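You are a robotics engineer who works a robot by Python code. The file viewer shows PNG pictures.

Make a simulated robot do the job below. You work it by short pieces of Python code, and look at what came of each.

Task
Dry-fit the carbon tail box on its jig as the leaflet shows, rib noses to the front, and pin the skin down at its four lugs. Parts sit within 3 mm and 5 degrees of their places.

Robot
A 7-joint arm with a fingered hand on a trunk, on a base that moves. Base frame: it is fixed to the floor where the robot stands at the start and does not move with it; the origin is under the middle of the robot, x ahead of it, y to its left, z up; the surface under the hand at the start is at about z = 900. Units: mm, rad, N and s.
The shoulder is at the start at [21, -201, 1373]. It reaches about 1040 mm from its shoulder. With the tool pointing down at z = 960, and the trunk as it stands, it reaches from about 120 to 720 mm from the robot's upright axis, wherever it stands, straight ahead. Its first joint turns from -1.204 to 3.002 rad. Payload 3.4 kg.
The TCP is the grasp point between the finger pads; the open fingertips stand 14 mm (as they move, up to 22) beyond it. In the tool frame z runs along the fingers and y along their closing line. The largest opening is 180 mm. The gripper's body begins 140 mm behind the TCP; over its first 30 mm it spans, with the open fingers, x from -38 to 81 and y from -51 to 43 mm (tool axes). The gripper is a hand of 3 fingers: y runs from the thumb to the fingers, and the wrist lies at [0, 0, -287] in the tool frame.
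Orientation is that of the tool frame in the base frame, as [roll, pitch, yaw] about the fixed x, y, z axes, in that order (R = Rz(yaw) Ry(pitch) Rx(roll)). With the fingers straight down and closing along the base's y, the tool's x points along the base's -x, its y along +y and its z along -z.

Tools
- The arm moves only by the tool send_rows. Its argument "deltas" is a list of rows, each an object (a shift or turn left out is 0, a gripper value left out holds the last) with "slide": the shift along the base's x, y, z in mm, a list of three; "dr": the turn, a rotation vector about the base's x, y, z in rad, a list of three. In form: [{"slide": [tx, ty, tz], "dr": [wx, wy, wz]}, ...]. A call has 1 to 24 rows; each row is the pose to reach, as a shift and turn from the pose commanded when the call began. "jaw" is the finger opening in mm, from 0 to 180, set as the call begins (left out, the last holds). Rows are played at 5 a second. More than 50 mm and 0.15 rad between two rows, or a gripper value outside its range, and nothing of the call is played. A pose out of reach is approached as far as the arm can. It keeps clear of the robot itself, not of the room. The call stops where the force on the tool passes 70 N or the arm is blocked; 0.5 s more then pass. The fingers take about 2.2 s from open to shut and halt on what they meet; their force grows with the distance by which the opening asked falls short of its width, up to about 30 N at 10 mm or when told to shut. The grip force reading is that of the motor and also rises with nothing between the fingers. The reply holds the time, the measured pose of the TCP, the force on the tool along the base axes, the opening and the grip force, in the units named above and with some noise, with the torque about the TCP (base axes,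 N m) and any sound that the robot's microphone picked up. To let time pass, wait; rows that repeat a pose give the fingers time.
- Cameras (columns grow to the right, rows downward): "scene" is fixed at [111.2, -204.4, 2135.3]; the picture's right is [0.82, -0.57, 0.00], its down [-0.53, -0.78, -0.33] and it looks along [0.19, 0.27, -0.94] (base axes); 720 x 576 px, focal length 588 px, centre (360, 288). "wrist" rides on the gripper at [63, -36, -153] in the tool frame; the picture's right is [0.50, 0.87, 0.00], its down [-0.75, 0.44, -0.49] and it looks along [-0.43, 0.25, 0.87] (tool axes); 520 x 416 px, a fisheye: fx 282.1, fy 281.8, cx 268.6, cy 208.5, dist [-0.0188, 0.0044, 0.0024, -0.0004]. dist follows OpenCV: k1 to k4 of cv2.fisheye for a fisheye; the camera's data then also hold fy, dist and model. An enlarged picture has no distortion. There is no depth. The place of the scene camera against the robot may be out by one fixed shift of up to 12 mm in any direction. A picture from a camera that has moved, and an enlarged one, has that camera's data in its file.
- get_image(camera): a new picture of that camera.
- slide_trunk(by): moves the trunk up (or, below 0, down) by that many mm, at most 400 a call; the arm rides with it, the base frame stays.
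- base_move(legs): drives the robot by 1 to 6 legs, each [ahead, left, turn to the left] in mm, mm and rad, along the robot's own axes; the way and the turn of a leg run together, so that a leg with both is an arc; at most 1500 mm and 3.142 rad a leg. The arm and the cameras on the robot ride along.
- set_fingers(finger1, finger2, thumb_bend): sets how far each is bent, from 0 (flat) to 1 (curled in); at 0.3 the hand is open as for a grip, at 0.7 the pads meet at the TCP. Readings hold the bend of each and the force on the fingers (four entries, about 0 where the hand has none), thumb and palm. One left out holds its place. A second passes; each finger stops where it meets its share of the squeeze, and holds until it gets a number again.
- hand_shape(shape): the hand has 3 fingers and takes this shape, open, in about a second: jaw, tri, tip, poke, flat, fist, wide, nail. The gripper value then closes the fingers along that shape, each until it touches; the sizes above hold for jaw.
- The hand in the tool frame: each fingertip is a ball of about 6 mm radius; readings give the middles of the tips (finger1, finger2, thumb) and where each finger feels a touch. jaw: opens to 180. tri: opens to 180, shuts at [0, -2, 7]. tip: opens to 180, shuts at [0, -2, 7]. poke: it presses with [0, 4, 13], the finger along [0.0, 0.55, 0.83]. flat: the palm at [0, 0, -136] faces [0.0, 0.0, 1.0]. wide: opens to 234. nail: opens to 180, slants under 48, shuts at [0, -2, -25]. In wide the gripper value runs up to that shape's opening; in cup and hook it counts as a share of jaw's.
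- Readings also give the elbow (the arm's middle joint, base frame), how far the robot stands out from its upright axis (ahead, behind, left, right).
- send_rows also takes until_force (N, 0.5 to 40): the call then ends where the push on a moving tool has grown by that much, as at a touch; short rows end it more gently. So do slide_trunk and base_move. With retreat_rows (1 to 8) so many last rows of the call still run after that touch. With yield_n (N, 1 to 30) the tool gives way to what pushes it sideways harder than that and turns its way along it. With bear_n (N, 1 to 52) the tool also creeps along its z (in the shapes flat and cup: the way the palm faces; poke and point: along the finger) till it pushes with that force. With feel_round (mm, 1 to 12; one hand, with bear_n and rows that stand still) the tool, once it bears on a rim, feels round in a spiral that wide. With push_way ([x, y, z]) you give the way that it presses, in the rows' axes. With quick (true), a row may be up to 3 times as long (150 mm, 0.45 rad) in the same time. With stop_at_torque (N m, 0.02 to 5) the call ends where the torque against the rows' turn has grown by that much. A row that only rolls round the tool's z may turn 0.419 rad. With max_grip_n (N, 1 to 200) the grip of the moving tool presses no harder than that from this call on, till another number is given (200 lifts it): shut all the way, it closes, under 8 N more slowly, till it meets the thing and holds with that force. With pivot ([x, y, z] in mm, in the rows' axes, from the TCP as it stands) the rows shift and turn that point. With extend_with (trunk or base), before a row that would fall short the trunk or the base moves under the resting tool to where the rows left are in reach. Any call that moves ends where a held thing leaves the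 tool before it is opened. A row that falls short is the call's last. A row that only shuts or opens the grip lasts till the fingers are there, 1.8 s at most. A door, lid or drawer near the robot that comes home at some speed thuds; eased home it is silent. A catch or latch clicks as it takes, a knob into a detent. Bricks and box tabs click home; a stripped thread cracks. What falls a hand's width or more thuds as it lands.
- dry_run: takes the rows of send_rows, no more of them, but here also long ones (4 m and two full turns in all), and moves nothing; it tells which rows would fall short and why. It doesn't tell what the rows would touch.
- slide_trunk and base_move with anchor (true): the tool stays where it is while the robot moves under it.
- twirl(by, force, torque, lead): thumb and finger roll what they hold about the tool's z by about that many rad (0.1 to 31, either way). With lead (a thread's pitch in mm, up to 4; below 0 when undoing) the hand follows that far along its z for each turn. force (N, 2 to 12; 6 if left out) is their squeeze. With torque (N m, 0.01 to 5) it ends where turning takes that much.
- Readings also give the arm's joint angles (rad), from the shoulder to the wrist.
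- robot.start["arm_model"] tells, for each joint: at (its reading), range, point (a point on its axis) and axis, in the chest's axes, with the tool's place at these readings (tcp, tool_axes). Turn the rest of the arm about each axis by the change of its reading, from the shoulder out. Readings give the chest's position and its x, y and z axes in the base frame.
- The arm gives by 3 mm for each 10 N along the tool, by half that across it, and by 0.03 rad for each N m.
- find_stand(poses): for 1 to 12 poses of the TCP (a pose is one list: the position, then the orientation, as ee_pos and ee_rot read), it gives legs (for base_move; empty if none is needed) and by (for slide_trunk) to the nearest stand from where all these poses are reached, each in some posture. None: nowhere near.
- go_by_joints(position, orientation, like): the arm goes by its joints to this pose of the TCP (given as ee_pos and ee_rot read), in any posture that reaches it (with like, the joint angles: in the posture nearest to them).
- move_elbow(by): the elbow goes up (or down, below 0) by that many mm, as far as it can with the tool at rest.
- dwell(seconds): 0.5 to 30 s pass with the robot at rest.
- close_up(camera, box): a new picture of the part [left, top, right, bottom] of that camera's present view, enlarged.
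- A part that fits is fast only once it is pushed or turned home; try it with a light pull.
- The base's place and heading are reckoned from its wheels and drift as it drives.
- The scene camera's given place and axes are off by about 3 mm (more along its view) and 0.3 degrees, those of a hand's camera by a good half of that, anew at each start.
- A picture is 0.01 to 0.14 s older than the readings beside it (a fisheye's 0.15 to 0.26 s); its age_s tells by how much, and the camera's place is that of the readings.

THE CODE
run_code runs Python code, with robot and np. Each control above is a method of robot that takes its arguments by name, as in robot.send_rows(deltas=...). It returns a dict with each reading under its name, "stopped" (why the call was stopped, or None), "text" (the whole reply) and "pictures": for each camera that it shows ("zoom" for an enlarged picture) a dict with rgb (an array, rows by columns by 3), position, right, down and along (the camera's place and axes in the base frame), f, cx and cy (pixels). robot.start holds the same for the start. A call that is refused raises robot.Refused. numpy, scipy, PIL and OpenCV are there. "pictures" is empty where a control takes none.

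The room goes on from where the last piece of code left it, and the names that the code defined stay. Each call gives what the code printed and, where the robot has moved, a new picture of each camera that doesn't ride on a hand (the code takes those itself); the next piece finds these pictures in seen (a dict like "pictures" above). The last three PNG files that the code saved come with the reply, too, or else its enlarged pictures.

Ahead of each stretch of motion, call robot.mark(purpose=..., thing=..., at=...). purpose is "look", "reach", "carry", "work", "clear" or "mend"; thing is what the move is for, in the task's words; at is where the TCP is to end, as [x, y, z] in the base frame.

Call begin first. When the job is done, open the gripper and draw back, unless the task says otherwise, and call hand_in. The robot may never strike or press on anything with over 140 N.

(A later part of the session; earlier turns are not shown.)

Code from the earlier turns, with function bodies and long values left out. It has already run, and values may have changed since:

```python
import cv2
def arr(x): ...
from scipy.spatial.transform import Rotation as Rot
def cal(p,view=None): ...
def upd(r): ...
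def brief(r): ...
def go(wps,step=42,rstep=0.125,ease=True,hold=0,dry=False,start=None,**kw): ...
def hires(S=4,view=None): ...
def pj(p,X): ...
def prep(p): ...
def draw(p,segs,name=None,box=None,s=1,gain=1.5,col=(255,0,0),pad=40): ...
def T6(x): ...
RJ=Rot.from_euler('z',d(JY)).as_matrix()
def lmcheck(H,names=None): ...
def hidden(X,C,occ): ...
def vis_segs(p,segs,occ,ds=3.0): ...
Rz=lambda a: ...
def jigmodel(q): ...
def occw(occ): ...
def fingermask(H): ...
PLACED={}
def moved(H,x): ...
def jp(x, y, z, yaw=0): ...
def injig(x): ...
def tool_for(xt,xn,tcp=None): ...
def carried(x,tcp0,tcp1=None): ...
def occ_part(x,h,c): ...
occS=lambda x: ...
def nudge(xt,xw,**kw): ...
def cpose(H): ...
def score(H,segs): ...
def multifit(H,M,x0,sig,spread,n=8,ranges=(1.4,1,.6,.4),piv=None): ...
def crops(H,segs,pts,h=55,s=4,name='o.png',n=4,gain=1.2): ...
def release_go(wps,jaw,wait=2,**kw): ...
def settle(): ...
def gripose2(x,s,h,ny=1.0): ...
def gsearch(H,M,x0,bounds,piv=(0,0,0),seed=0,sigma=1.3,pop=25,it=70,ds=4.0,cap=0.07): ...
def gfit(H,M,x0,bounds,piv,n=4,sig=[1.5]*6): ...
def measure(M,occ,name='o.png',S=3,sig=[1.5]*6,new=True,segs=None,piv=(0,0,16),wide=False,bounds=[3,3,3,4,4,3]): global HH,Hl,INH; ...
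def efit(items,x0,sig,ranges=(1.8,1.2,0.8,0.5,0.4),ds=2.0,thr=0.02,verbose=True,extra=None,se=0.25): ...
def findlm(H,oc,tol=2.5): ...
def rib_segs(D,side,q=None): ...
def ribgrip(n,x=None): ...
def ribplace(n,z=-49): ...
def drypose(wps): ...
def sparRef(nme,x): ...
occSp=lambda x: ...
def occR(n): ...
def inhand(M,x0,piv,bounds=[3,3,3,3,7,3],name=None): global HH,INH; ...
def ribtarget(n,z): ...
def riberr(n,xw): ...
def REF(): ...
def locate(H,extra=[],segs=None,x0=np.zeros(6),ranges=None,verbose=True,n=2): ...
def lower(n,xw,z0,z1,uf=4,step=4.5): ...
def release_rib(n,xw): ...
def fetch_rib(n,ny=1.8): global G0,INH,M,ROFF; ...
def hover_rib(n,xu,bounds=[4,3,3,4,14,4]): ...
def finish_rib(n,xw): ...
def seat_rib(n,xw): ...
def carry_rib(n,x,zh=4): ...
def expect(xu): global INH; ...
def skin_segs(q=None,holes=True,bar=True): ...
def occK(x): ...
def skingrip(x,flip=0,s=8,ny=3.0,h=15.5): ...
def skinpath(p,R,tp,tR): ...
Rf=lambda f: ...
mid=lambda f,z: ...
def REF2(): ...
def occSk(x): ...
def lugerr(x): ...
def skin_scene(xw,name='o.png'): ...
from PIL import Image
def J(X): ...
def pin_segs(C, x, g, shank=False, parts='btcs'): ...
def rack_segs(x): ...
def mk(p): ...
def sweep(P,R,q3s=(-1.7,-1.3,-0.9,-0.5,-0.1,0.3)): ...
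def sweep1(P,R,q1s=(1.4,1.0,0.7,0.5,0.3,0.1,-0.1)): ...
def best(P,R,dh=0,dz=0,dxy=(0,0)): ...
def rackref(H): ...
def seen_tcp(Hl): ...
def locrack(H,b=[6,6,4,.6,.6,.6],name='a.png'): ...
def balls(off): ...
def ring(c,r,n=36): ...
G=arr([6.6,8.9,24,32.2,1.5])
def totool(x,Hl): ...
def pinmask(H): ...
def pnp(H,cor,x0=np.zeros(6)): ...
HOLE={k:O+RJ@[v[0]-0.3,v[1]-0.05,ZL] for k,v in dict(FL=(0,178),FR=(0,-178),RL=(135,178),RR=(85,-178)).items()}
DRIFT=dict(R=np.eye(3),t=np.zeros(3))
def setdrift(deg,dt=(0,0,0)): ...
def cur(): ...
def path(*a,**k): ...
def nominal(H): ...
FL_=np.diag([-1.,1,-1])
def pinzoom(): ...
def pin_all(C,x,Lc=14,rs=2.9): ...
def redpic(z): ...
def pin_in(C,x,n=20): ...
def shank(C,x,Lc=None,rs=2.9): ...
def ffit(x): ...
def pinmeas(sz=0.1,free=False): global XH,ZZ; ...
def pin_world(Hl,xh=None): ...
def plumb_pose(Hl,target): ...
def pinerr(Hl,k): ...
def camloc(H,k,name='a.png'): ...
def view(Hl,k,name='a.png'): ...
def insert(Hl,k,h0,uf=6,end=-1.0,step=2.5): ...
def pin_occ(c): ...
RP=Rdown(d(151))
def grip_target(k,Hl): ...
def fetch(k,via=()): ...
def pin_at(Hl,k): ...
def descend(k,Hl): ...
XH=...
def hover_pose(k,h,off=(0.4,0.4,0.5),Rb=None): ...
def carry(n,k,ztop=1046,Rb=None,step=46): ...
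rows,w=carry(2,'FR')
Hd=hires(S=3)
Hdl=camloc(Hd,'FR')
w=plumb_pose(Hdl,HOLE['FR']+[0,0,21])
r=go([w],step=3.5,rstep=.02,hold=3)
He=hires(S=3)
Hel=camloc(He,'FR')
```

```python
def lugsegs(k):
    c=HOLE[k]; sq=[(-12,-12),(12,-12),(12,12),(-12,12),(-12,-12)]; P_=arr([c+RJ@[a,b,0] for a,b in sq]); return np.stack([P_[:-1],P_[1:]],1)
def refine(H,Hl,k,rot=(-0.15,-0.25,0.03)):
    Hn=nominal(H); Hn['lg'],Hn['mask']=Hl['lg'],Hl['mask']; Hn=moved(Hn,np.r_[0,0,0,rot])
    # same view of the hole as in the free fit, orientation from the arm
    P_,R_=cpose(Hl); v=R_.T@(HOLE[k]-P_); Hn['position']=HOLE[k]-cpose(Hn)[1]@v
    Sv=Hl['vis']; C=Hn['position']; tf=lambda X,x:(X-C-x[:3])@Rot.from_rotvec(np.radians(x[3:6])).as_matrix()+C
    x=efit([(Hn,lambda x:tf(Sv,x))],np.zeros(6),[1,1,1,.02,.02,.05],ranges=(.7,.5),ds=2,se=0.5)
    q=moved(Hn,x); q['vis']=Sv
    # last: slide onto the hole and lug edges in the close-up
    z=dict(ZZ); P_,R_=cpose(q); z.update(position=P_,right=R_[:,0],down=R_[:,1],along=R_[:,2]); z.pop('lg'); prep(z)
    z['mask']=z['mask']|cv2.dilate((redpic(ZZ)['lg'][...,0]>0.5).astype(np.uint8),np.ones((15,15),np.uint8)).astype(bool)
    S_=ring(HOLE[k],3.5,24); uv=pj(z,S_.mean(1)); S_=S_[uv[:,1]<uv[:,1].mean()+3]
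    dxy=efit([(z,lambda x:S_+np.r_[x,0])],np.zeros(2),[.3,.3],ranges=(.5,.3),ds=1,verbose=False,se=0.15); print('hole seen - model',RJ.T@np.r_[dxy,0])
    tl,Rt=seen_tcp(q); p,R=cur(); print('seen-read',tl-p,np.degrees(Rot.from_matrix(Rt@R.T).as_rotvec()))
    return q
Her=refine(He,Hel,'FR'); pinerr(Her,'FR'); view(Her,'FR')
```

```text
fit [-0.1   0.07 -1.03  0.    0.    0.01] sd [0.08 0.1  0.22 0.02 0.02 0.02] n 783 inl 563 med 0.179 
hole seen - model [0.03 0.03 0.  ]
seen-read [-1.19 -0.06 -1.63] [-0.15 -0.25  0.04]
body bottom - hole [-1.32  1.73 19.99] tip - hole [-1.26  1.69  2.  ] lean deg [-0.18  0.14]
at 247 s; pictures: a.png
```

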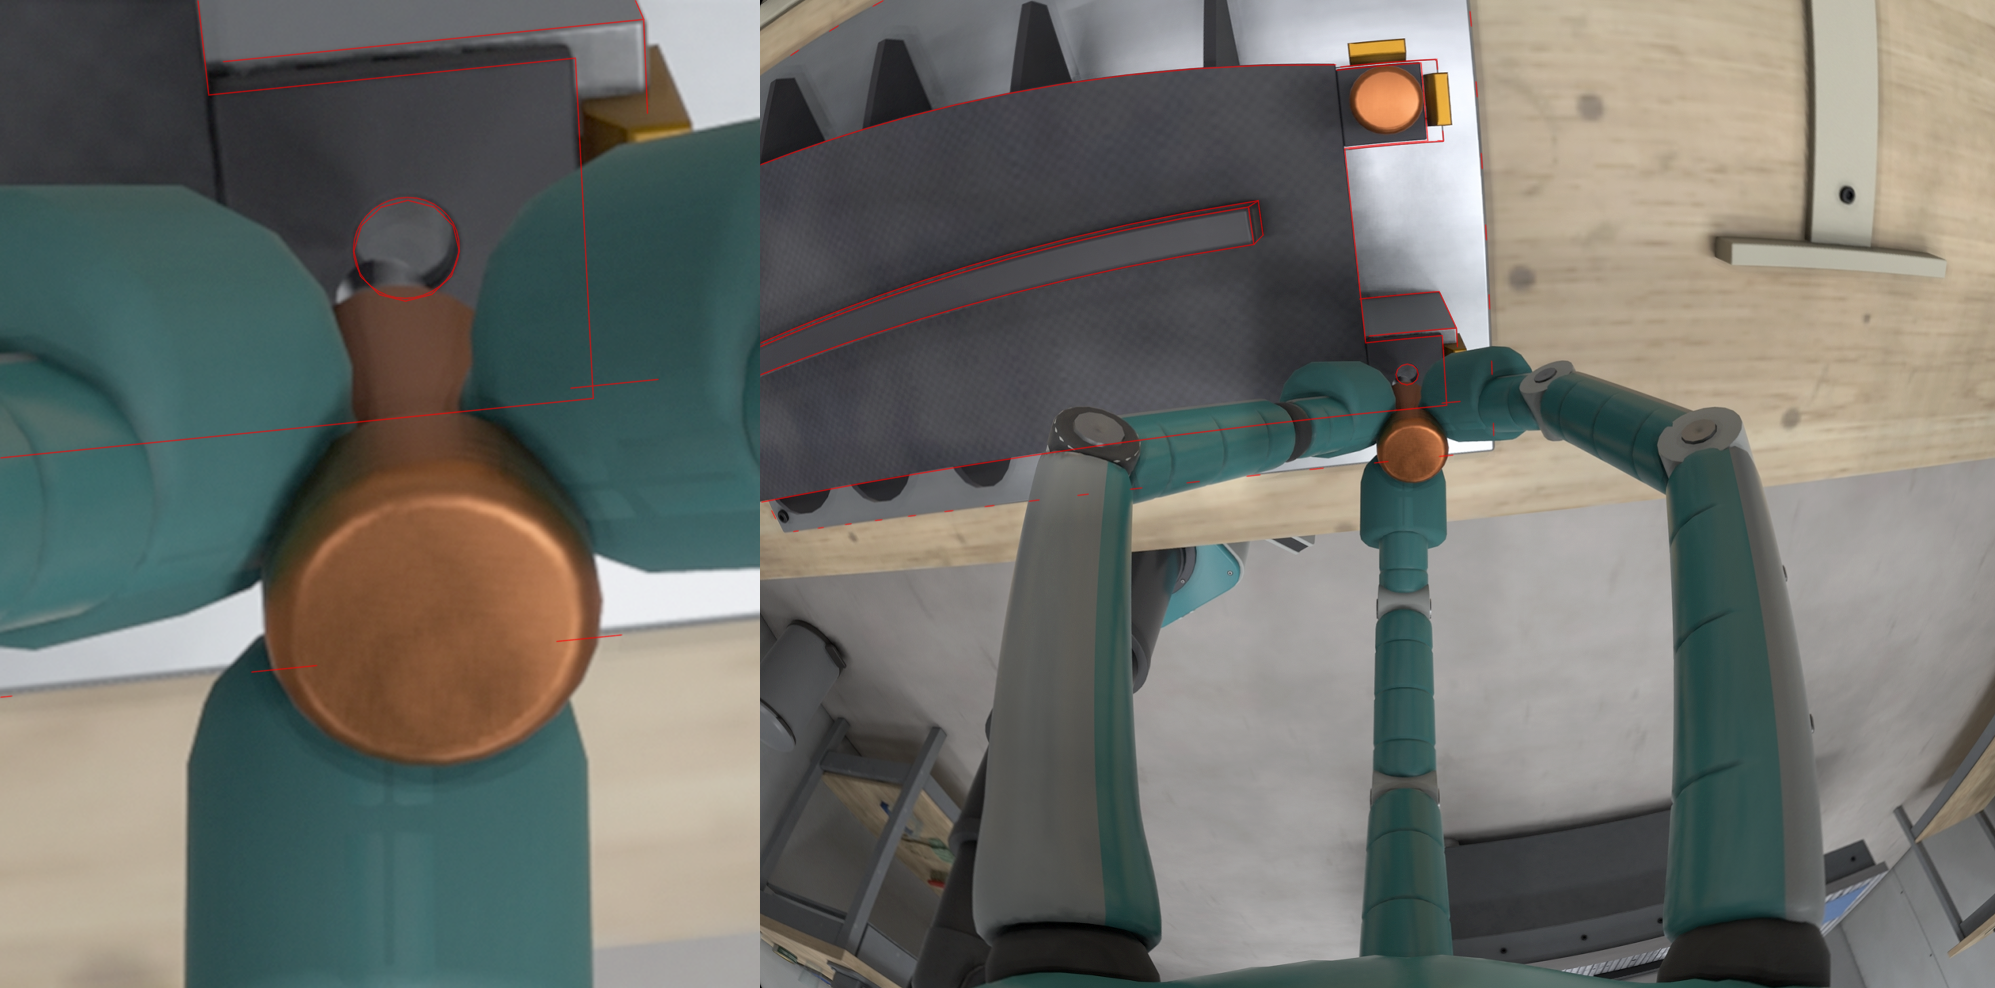

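```python
def ease_in(Hl,k,gain=0.65,end=5.0):
    o,a=pin_world(Hl); e=(HOLE[k]-(o-14*a))*[1,1,0]*gain; h=o[2]-HOLE[k][2]; e=DRIFT['R'].T@e
    zs=[0.8,2.0]+list(np.arange(4.5,h-end+1.2,2.5)); print('shift',e,'down',zs[-1])
    rows=[dict(slide=[float(e[0])*min(1,.7+.3*i),float(e[1])*min(1,.7+.3*i),-float(z)]) for i,z in enumerate(zs)]
    r=upd(robot.send_rows(deltas=rows,until_force=6)); brief(r); return r,h-zs[-1]
def press(dz,uf=18):
    rows=[dict(slide=[0,0,-float(z)]) for z in np.linspace(0,dz,int(np.ceil(dz/1.8))+1)[1:]]
    r=upd(robot.send_rows(deltas=rows,until_force=uf)); brief(r); return r
robot.mark(purpose='work',thing='pin 2',at=[float(v) for v in plumb_pose(Her,HOLE['FR'])[0]])
r,hl=ease_in(Her,'FR')
if not r['stopped']:
    r=press(hl+5.0)
Hf=hires(S=3); pinmeas(); Hfl=refine(Hf,camloc(Hf,'FR'),'FR'); pinerr(Hfl,'FR'); view(Hfl,'FR')
```

```text
shift [ 0.92 -1.03  0.  ] down 14.5
t 248.8 pos [ 355.71 -146.6  1003.1 ] yaw 150.89 z-axis*1e3 [-26.54 -47.67] F [-0.1, 1.1, 2.2] M [0.0, 0.0, 0.02] open 11.0 grip 14.6 stopped None
    finger forces: [15.8, 13.5, 0.0, 0.1, 13.2, 0.0]
    fingertips: [[10.1, 6.7, 6.7], [-9.2, 5.5, 6.8], [0.0, -8.9, 5.5]]
    touch: [[7.0, 3.9, 7.1], [-5.0, 3.7, 6.8], [0.3, -5.2, 6.7]]
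    joint angles: [0.937, 2.063, -1.426, 2.016, -1.518, 1.115, -0.52]
    joints allow a turn about the tool's z of: [3.491, -2.443]
t 250.3 pos [ 355.62 -147.5   996.1 ] yaw 150.76 z-axis*1e3 [-24.13 -51.31] F [0.3, -2.5, 12.3] M [-0.11, -0.04, 0.0] open 10.9 grip 14.9 stopped None
    finger forces: [17.9, 14.9, 0.0, 0.0, 13.4, 0.0]
    fingertips: [[10.1, 6.7, 6.7], [-7.6, 5.2, 7.0], [0.4, -8.0, 5.9]]
    touch: [[7.3, 4.6, 7.4], [-4.9, 3.7, 5.3], [0.0, -4.4, 5.7]]
    joint angles: [0.932, 2.053, -1.436, 2.012, -1.529, 1.098, -0.513]
    joints allow a turn about the tool's z of: [3.491, -2.443]
fit [ -1.14   2.67 -29.66  -2.01   1.21  -0.  ] sd [0.06 0.08 0.1  0.16 0.13 0.  ] n 78 inl 78 med 0.033 
[118, 118, 123] ['k1', 'k2']
fit [-2.89  0.54  1.84  0.09 -0.67  0.07] sd [0.17 0.16 0.15 0.04 0.05 0.02] n 711 inl 453 med 0.137 [-0.09  0.03  0.02 -0.  ]
seen-read [-0.72  0.39  0.47] [ 0.09 -0.67  0.07]
fit [ 0.05  0.04  0.69 -0.    0.    0.02] sd [0.09 0.09 0.16 0.02 0.02 0.02] n 698 inl 376 med 0.228 
hole seen - model [0. 0. 0.]
seen-read [-0.44  0.52  1.13] [-0.15 -0.25  0.05]
body bottom - hole [-1.01  0.36  2.02] tip - hole [ -0.78  -0.27 -15.97] lean deg [-0.71  2.01]
at 250 s; pictures: scene, a.png
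```

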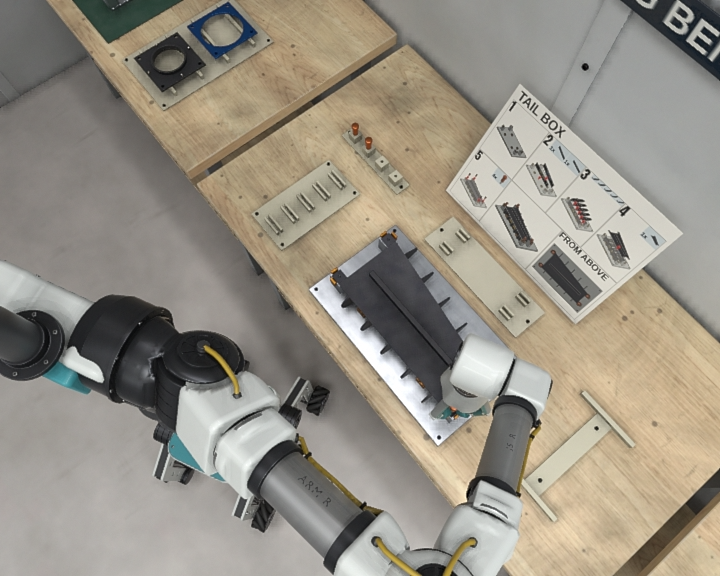

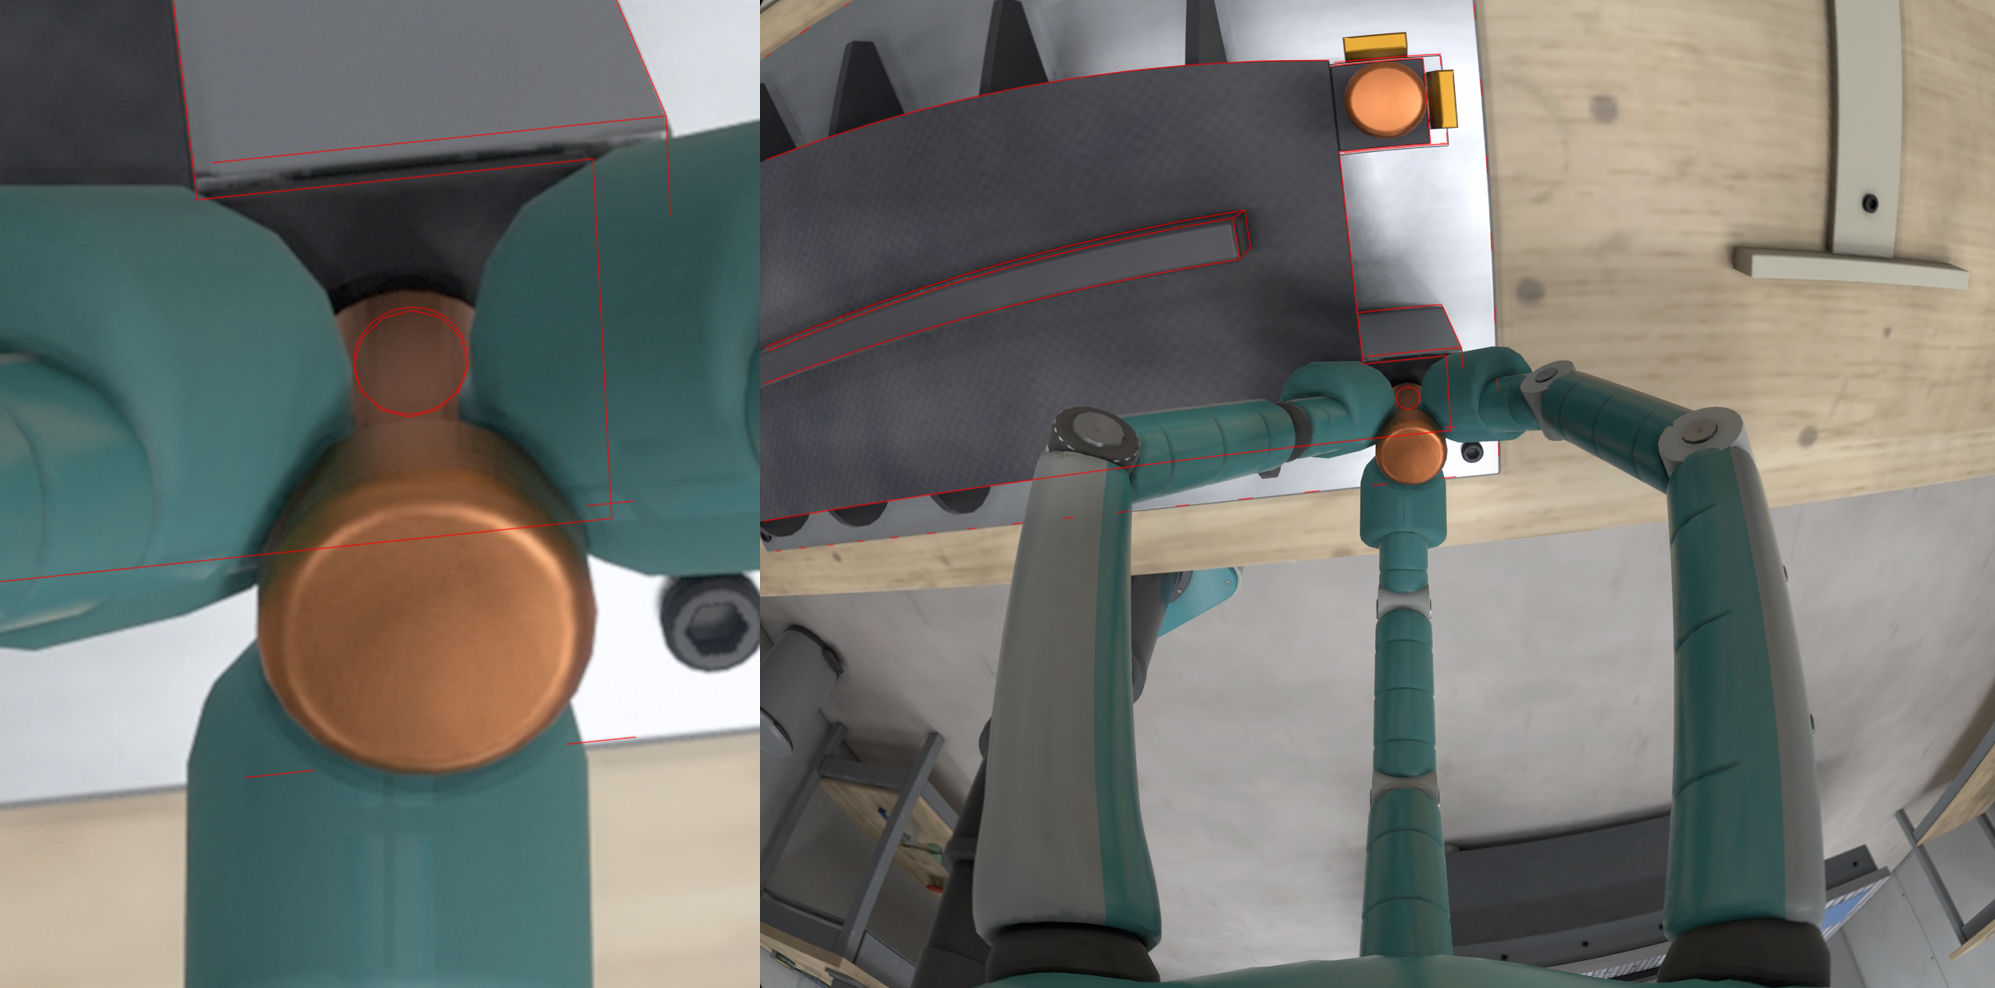

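```python
rows=[dict(slide=[0.1*z,0,-z]) for z in (1.2,2.4,3.6)]
r=upd(robot.send_rows(deltas=rows+[rows[-1]],until_force=12)); brief(r)
pinmeas(); Image.fromarray(ZZ['rgb']).save('a.png')
```

```text
t 251.3 pos [ 354.71 -146.32  991.  ] yaw 150.83 z-axis*1e3 [-26.59 -47.65] F [0.1, -2.1, 11.7] M [-0.05, 0.0, 0.04] open 10.8 grip 15.1 stopped None
    finger forces: [17.5, 15.1, 0.1, 0.0, 13.8, 0.1]
    fingertips: [[9.3, 6.8, 5.9], [-7.7, 4.9, 5.7], [0.4, -8.0, 5.9]]
    touch: [[8.0, 4.6, 6.7], [-4.3, 3.8, 5.5], [-0.5, -4.7, 6.2]]
    joint angles: [0.929, 2.047, -1.445, 2.007, -1.531, 1.087, -0.515]
    joints allow a turn about the tool's z of: [3.491, -2.443]
    heard: snap
fit [ -1.02   2.53 -29.65  -2.24   1.23  -0.  ] sd [0.07 0.09 0.1  0.19 0.15 0.  ] n 78 inl 77 med 0.04
at 251 s; pictures: scene, a.png
```

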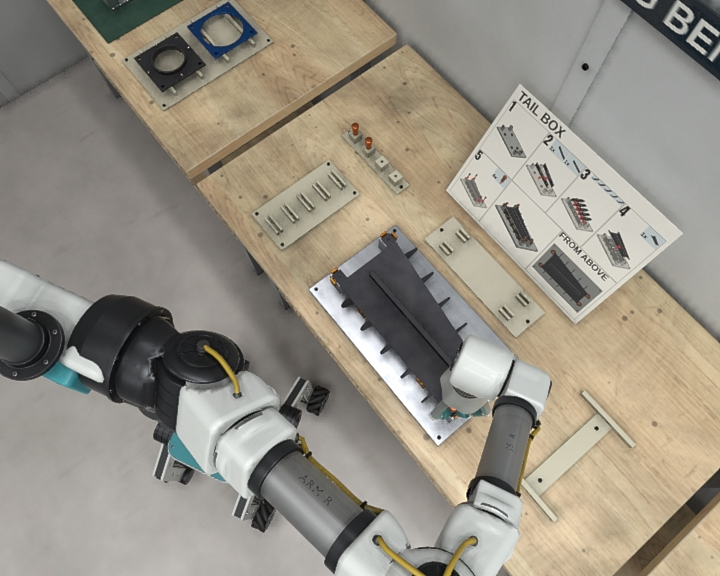

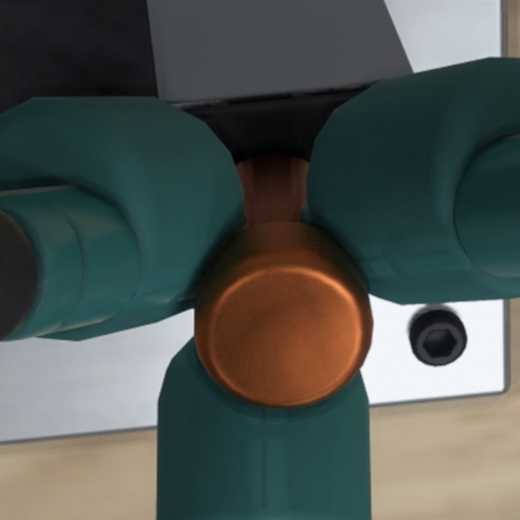

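```python
def tug(f0,top=9.0):
    rows=[dict(slide=[0,0,float(z)]) for z in (top-6,top-3.5,top-2,top-1,top,top)]
    r=upd(robot.send_rows(deltas=rows,until_force=f0+3.5)); brief(r); return r
r=tug(11.7)
pinmeas(); Image.fromarray(ZZ['rgb']).save('a.png')
```

```text
t 252.7 pos [ 354.04 -148.33  995.  ] yaw 150.89 z-axis*1e3 [-26.93 -46.32] F [-0.7, 1.3, -6.4] M [0.04, 0.04, 0.0] open 10.4 grip 14.8 stopped None
    finger forces: [14.9, 13.6, 0.0, 0.1, 13.0, 0.1]
    fingertips: [[9.3, 6.8, 5.9], [-9.3, 5.5, 7.9], [0.4, -9.7, 7.1]]
    touch: [[7.0, 4.8, 5.5], [-5.4, 3.3, 6.4], [-0.3, -4.2, 7.6]]
    joint angles: [0.927, 2.053, -1.44, 2.011, -1.525, 1.091, -0.518]
    joints allow a turn about the tool's z of: [3.491, -2.443]
fit [ -1.17   2.33 -29.63  -1.81   0.27  -0.  ] sd [0.08 0.1  0.1  0.2  0.15 0.  ] n 77 inl 76 med 0.036
at 253 s; pictures: scene, a.png
```

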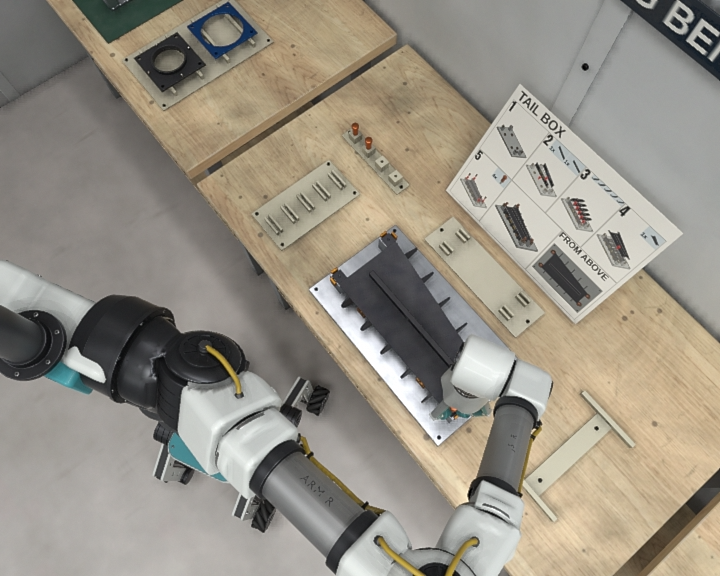

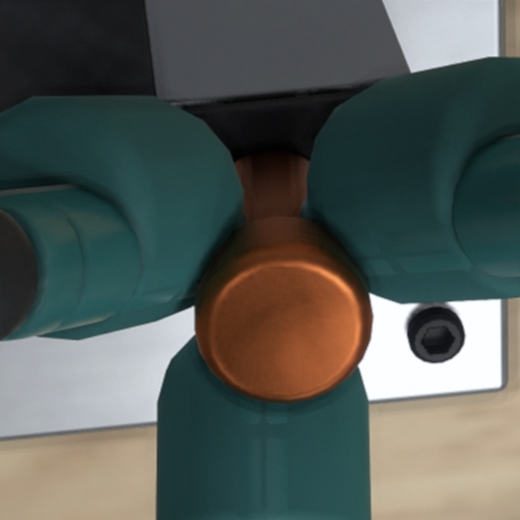

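```python
PLACED['pinFR']=(np.zeros((0,2,3)),pin_occ(HOLE['FR']))
fetch(2)
Hb=hires(S=3); Hbl=locrack(Hb)
r=robot.close_up(camera='scene',box=[425,360,515,432]); Z=cal(r['pictures']['zoom'])
draw(Z,np.concatenate([pin_segs(Z['position'],np.r_[HOLE[k],0,0,0],G) for k in ('RR','FR')]),'b.png',box=[0,0,720,576],s=2,gain=1.3)
```

```text
every row is in reach
fingertips at the last pose, as now bent (base frame): [[562.0, 442.0, 948.0], [546.0, 453.0, 947.0], [561.0, 460.0, 947.0]]
t 256.1 pos [ 354.2  -145.42 1027.9 ] yaw 150.89 z-axis*1e3 [-25.19 -47.29] F [0.4, -0.2, -0.1] M [0.0, -0.04, 0.01] open 38.6 grip 0.0 stopped None
    finger forces: [0.0, 0.0, 0.1, 0.1, 0.1, 0.1]
    fingertips: [[22.7, 12.5, 7.6], [-21.7, 12.2, 7.7], [-0.6, -25.4, 7.3]]
    joint angles: [0.93, 2.098, -1.368, 2.033, -1.482, 1.155, -0.538]
    joints allow a turn about the tool's z of: [3.491, -2.443]
t 261.1 pos [562.6  457.35 985.4 ] yaw 150.83 z-axis*1e3 [ 2.33 -1.98] F [0.3, 0.1, 0.3] M [-0.02, -0.02, 0.0] open 38.6 grip 0.0 stopped None
    mean force: [0.05, 0.0, 0.12]
    finger forces: [0.1, 0.0, 0.0, 0.0, 0.1, 0.1]
    fingertips: [[22.2, 11.8, 6.9], [-21.7, 12.2, 7.7], [-0.6, -25.4, 7.3]]
    joint angles: [1.295, 0.38, -1.178, 0.826, -1.962, 1.599, -0.105]
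    joints allow a turn about the tool's z of: [3.142, -2.793]
['sB2', 'k7', 'k8']
fit [-2.45  3.81 -1.32 -0.45  0.03  0.1 ] sd [0.16 0.33 0.21 0.09 0.04 0.02] n 301 inl 181 med 0.203 [ 0.08  0.    0.6   0.25  0.2  -0.14]
seen tcp [560.46 459.55 983.65] seen-read [-2.14  2.2  -1.75] [-0.45  0.03  0.1 ]
at 261 s; pictures: scene, a.png, b.png
```

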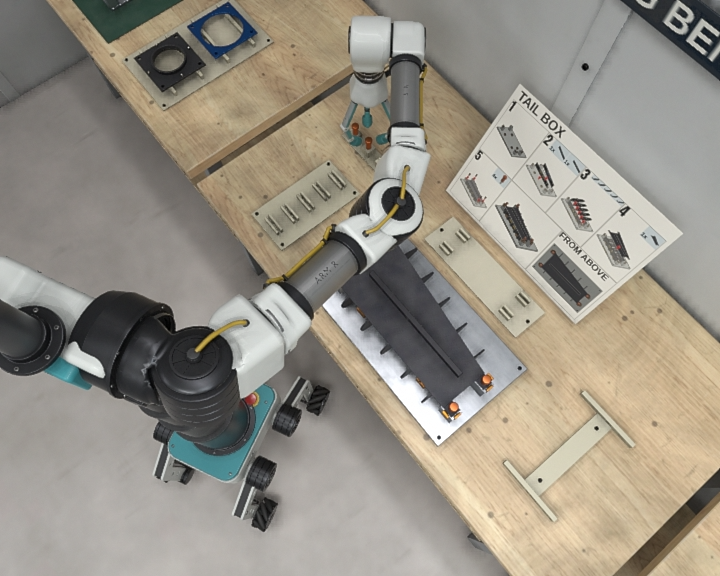

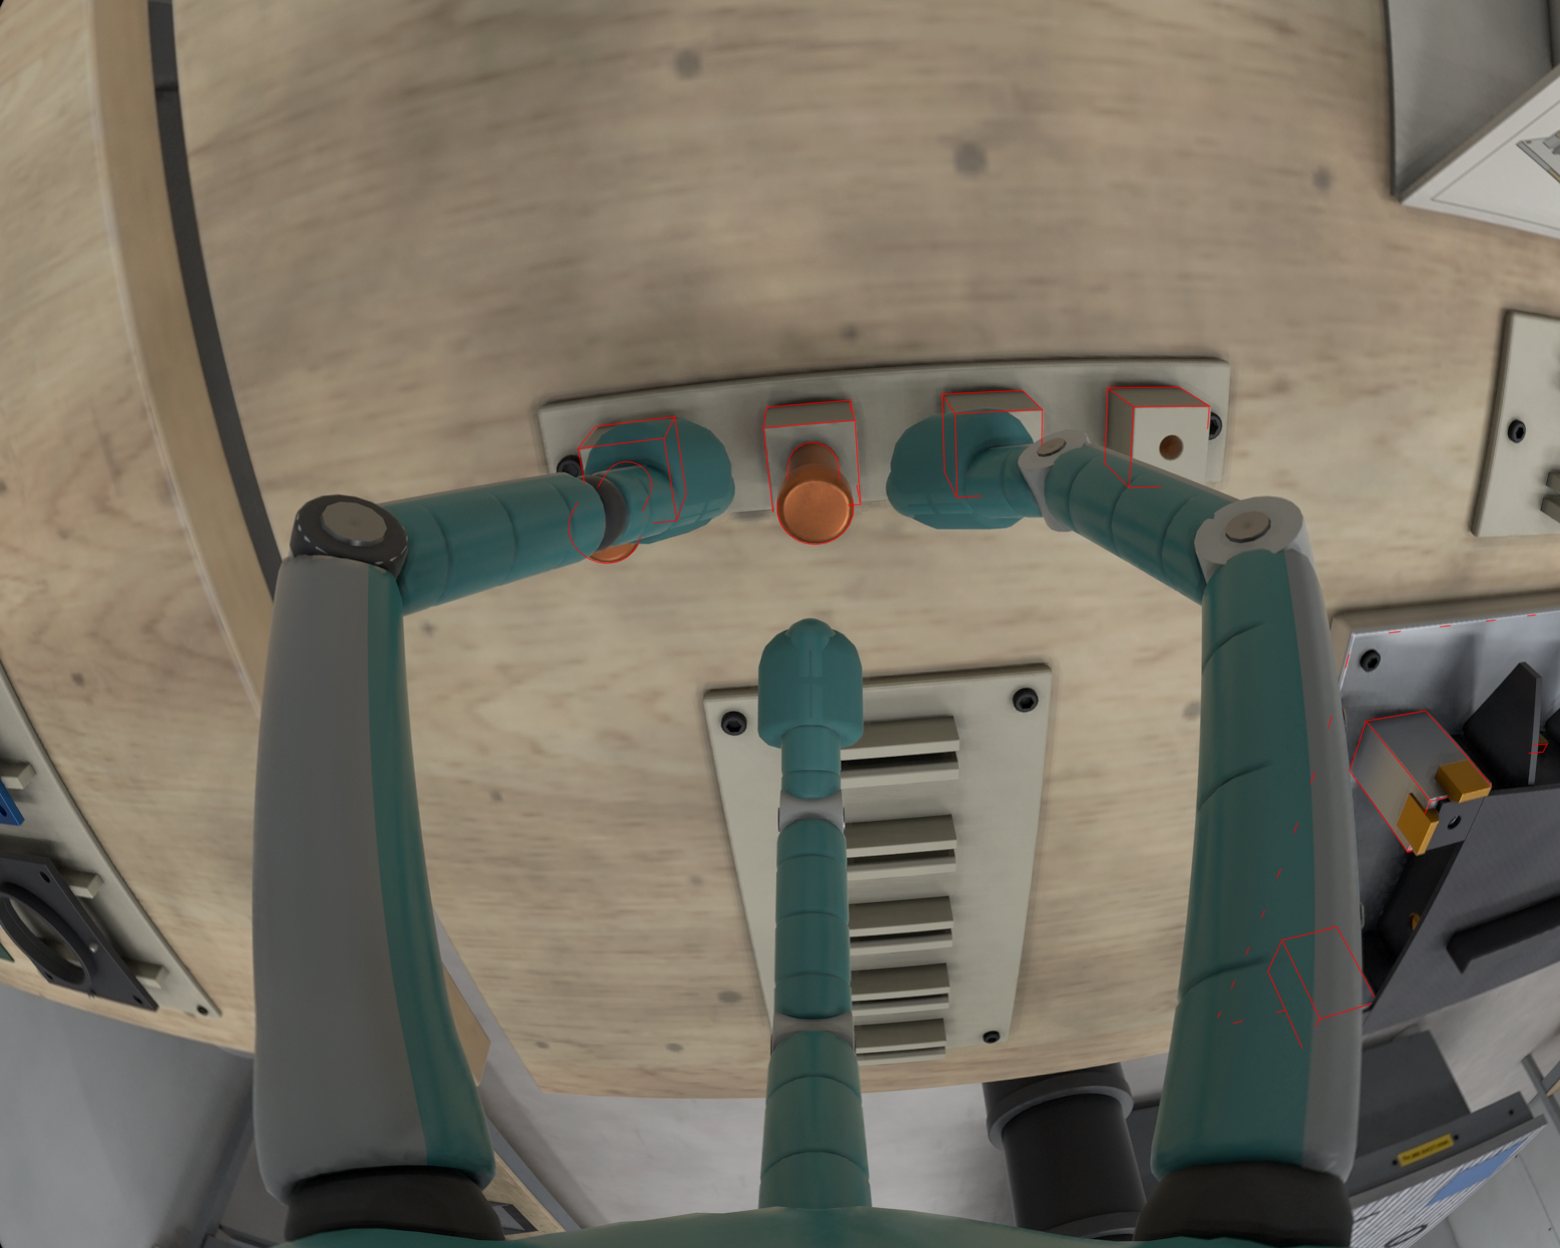

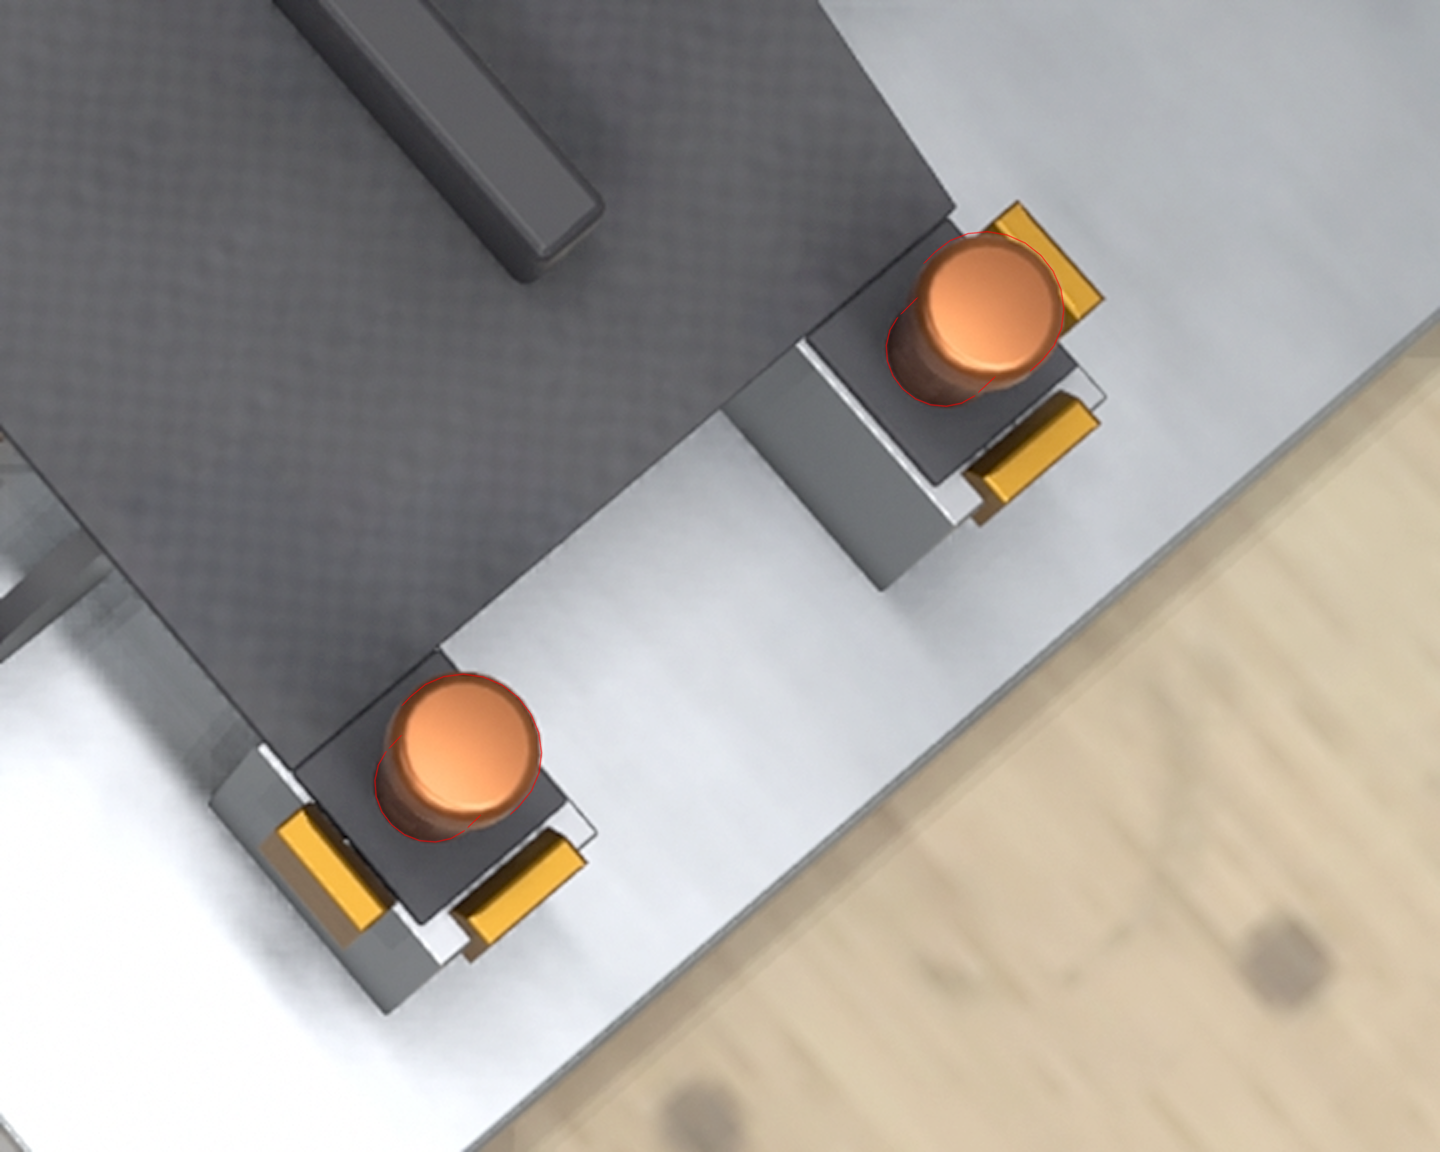

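```python
Hcl,e=descend(2,Hbl)
if np.abs(e).max()<2.2:
    r=upd(robot.send_rows(deltas=[{}]*3,jaw=0,max_grip_n=15)); brief(r)
    XH=arr([-1.2,1.8,-29.5,-2,0,0]); pinmeas()
    draw(ZZ,pin_in(ZZ['position'],XH),'b.png',box=[60,0,460,520],s=2,gain=1.3)
```

```text
pin seen - model [ 0.41 -0.  ]
delta [ -0.03  -1.01 -29.77]
t 262.6 pos [561.74 454.43 956.4 ] yaw 150.72 z-axis*1e3 [ 2.33 -1.98] F [-0.2, 0.4, -1.2] M [-0.02, -0.01, 0.0] open 38.6 grip 0.0 stopped None
    mean force: [-0.15, -0.48, -0.06]
    finger forces: [0.0, 0.1, 0.0, 0.0, 0.1, 0.0]
    fingertips: [[22.2, 11.8, 6.9], [-21.7, 12.2, 7.7], [-0.6, -25.4, 7.3]]
    joint angles: [1.26, 0.375, -1.187, 0.799, -1.97, 1.552, -0.119]
    joints allow a turn about the tool's z of: [3.142, -2.793]
['sB2', 'k5', 'k6', 'k7', 'k8']
fit [-1.53  3.49 -1.29 -0.2   0.14  0.24] sd [0.1  0.23 0.17 0.07 0.03 0.02] n 311 inl 207 med 0.165 [-0.01 -0.09  0.16  0.17  0.05  0.07  0.77  0.29  0.43 -0.14]
seen tcp [560.25 456.8  954.8 ] seen-read [-1.49  2.37 -1.6 ] [-0.2   0.14  0.24]
pin seen - model [ 0.36 -0.1 ]
grip centre error [-0.12 -1.8   0.93]
t 264.6 pos [561.43 454.83 956.1 ] yaw 150.83 z-axis*1e3 [ 0.58 -1.  ] F [-0.3, 0.0, -0.4] M [0.02, 0.0, 0.01] open 12.4 grip 10.8 stopped None
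    mean force: [-0.13, 0.37, 0.28]
    finger forces: [9.0, 9.7, 0.0, 0.0, 9.7, 0.1]
    fingertips: [[10.0, 6.0, 5.7], [-8.4, 5.3, 7.2], [0.0, -9.7, 6.7]]
    touch: [[7.1, 3.8, 4.8], [-5.0, 4.3, 7.3], [0.5, -7.0, 6.3]]
    joint angles: [1.26, 0.375, -1.187, 0.799, -1.969, 1.55, -0.12]
    joints allow a turn about the tool's z of: [3.142, -2.793]
fit [ -0.63   0.45 -29.49  -2.93  -1.49   0.  ] sd [0.06 0.09 0.1  0.2  0.12 0.  ] n 75 inl 75 med 0.038
at 265 s; pictures: scene, a.png, b.png
```

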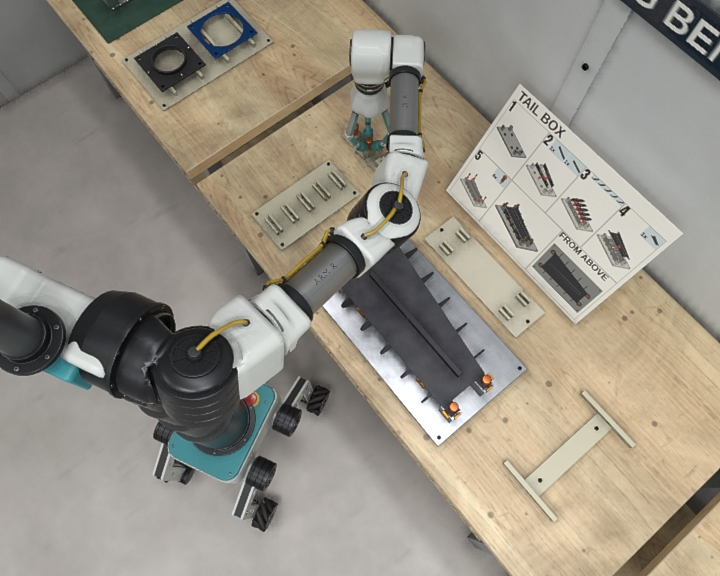

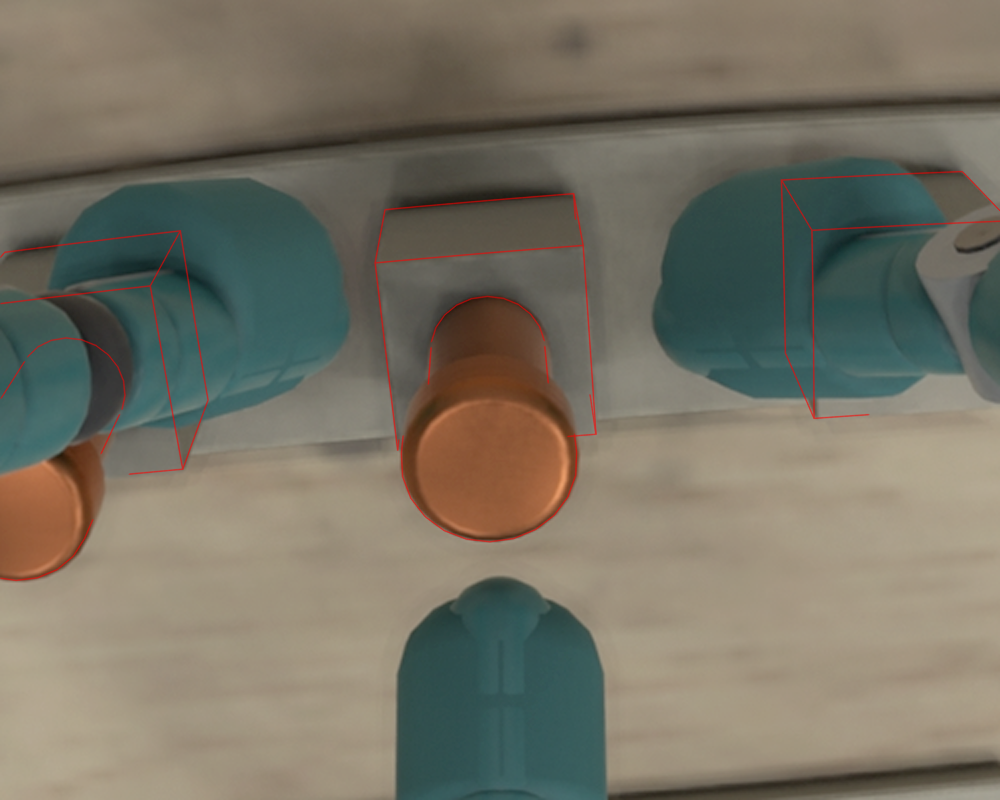

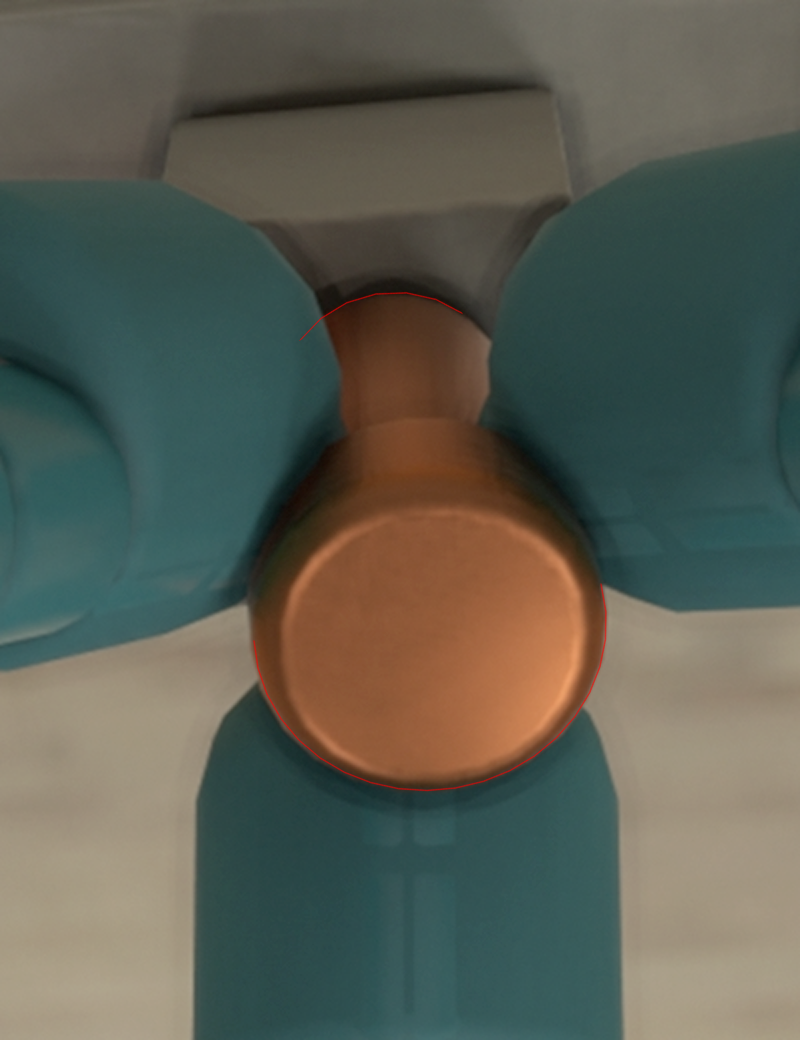

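```python
XH[2]=-30.0; pinmeas()
rows,w=carry(3,'FL',ztop=1036)
robot.mark(purpose='carry',thing='pin 3',at=[float(v) for v in w[0]-[0,0,28]])
r=upd(robot.send_rows(deltas=rows+[rows[-1]]*3)); brief(r); INRACK={3}
Hd=hires(S=3); pinmeas(); Hdl=refine(Hd,camloc(Hd,'FL'),'FL'); pinerr(Hdl,'FL'); view(Hdl,'FL')
```

```text
fit [ -0.48   0.49 -29.99  -3.18  -1.34   0.  ] sd [0.06 0.09 0.1  0.19 0.12 0.  ] n 75 inl 71 med 0.036 
14 every row is in reach
fingertips at the last pose, as now bent (base frame): [[324.0, 188.0, 1017.0], [308.0, 198.0, 1016.0], [323.0, 207.0, 1016.0]]
t 268.3 pos [ 318.12  203.71 1023.4 ] yaw 150.87 z-axis*1e3 [ -7.88 -61.47] F [-0.3, -0.7, -0.7] M [0.01, 0.03, 0.02] open 13.1 grip 10.7 stopped None
    mean force: [0.14, 0.06, -0.03]
    finger forces: [10.2, 10.0, 0.1, 0.1, 8.5, 0.0]
    fingertips: [[10.0, 6.0, 5.7], [-8.0, 5.2, 6.8], [0.0, -9.7, 6.7]]
    touch: [[6.9, 5.1, 6.1], [-3.8, 4.2, 6.4], [0.3, -6.9, 5.9]]
    joint angles: [1.063, 1.105, -1.133, 2.155, -1.766, 1.737, 0.497]
    joints allow a turn about the tool's z of: [2.443, -3.491]
fit [ -0.98   0.42 -29.97  -3.3   -0.14  -0.  ] sd [0.06 0.07 0.1  0.15 0.11 0.  ] n 76 inl 76 med 0.031 
[147, 137, 147] ['sB1', 'k5', 'k6']
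fit [-2.58 -0.67  1.1   0.13 -0.42 -0.05] sd [0.19 0.1  0.09 0.02 0.05 0.01] n 751 inl 549 med 0.109 [ 0.   -0.08 -0.    0.11  0.01  0.06]
seen-read [-1.08 -0.57  0.06] [ 0.13 -0.42 -0.05]
fit [-0.14 -0.14 -0.62  0.   -0.   -0.02] sd [0.1  0.1  0.15 0.02 0.02 0.02] n 744 inl 540 med 0.137 
hole seen - model [ 0.01 -0.03  0.  ]
seen-read [-1.06 -0.41 -0.58] [-0.15 -0.25  0.01]
body bottom - hole [-1.26 -1.74 27.2 ] tip - hole [-0.89 -2.    9.21] lean deg [-1.2   0.84]
at 268 s; pictures: scene, a.png
```

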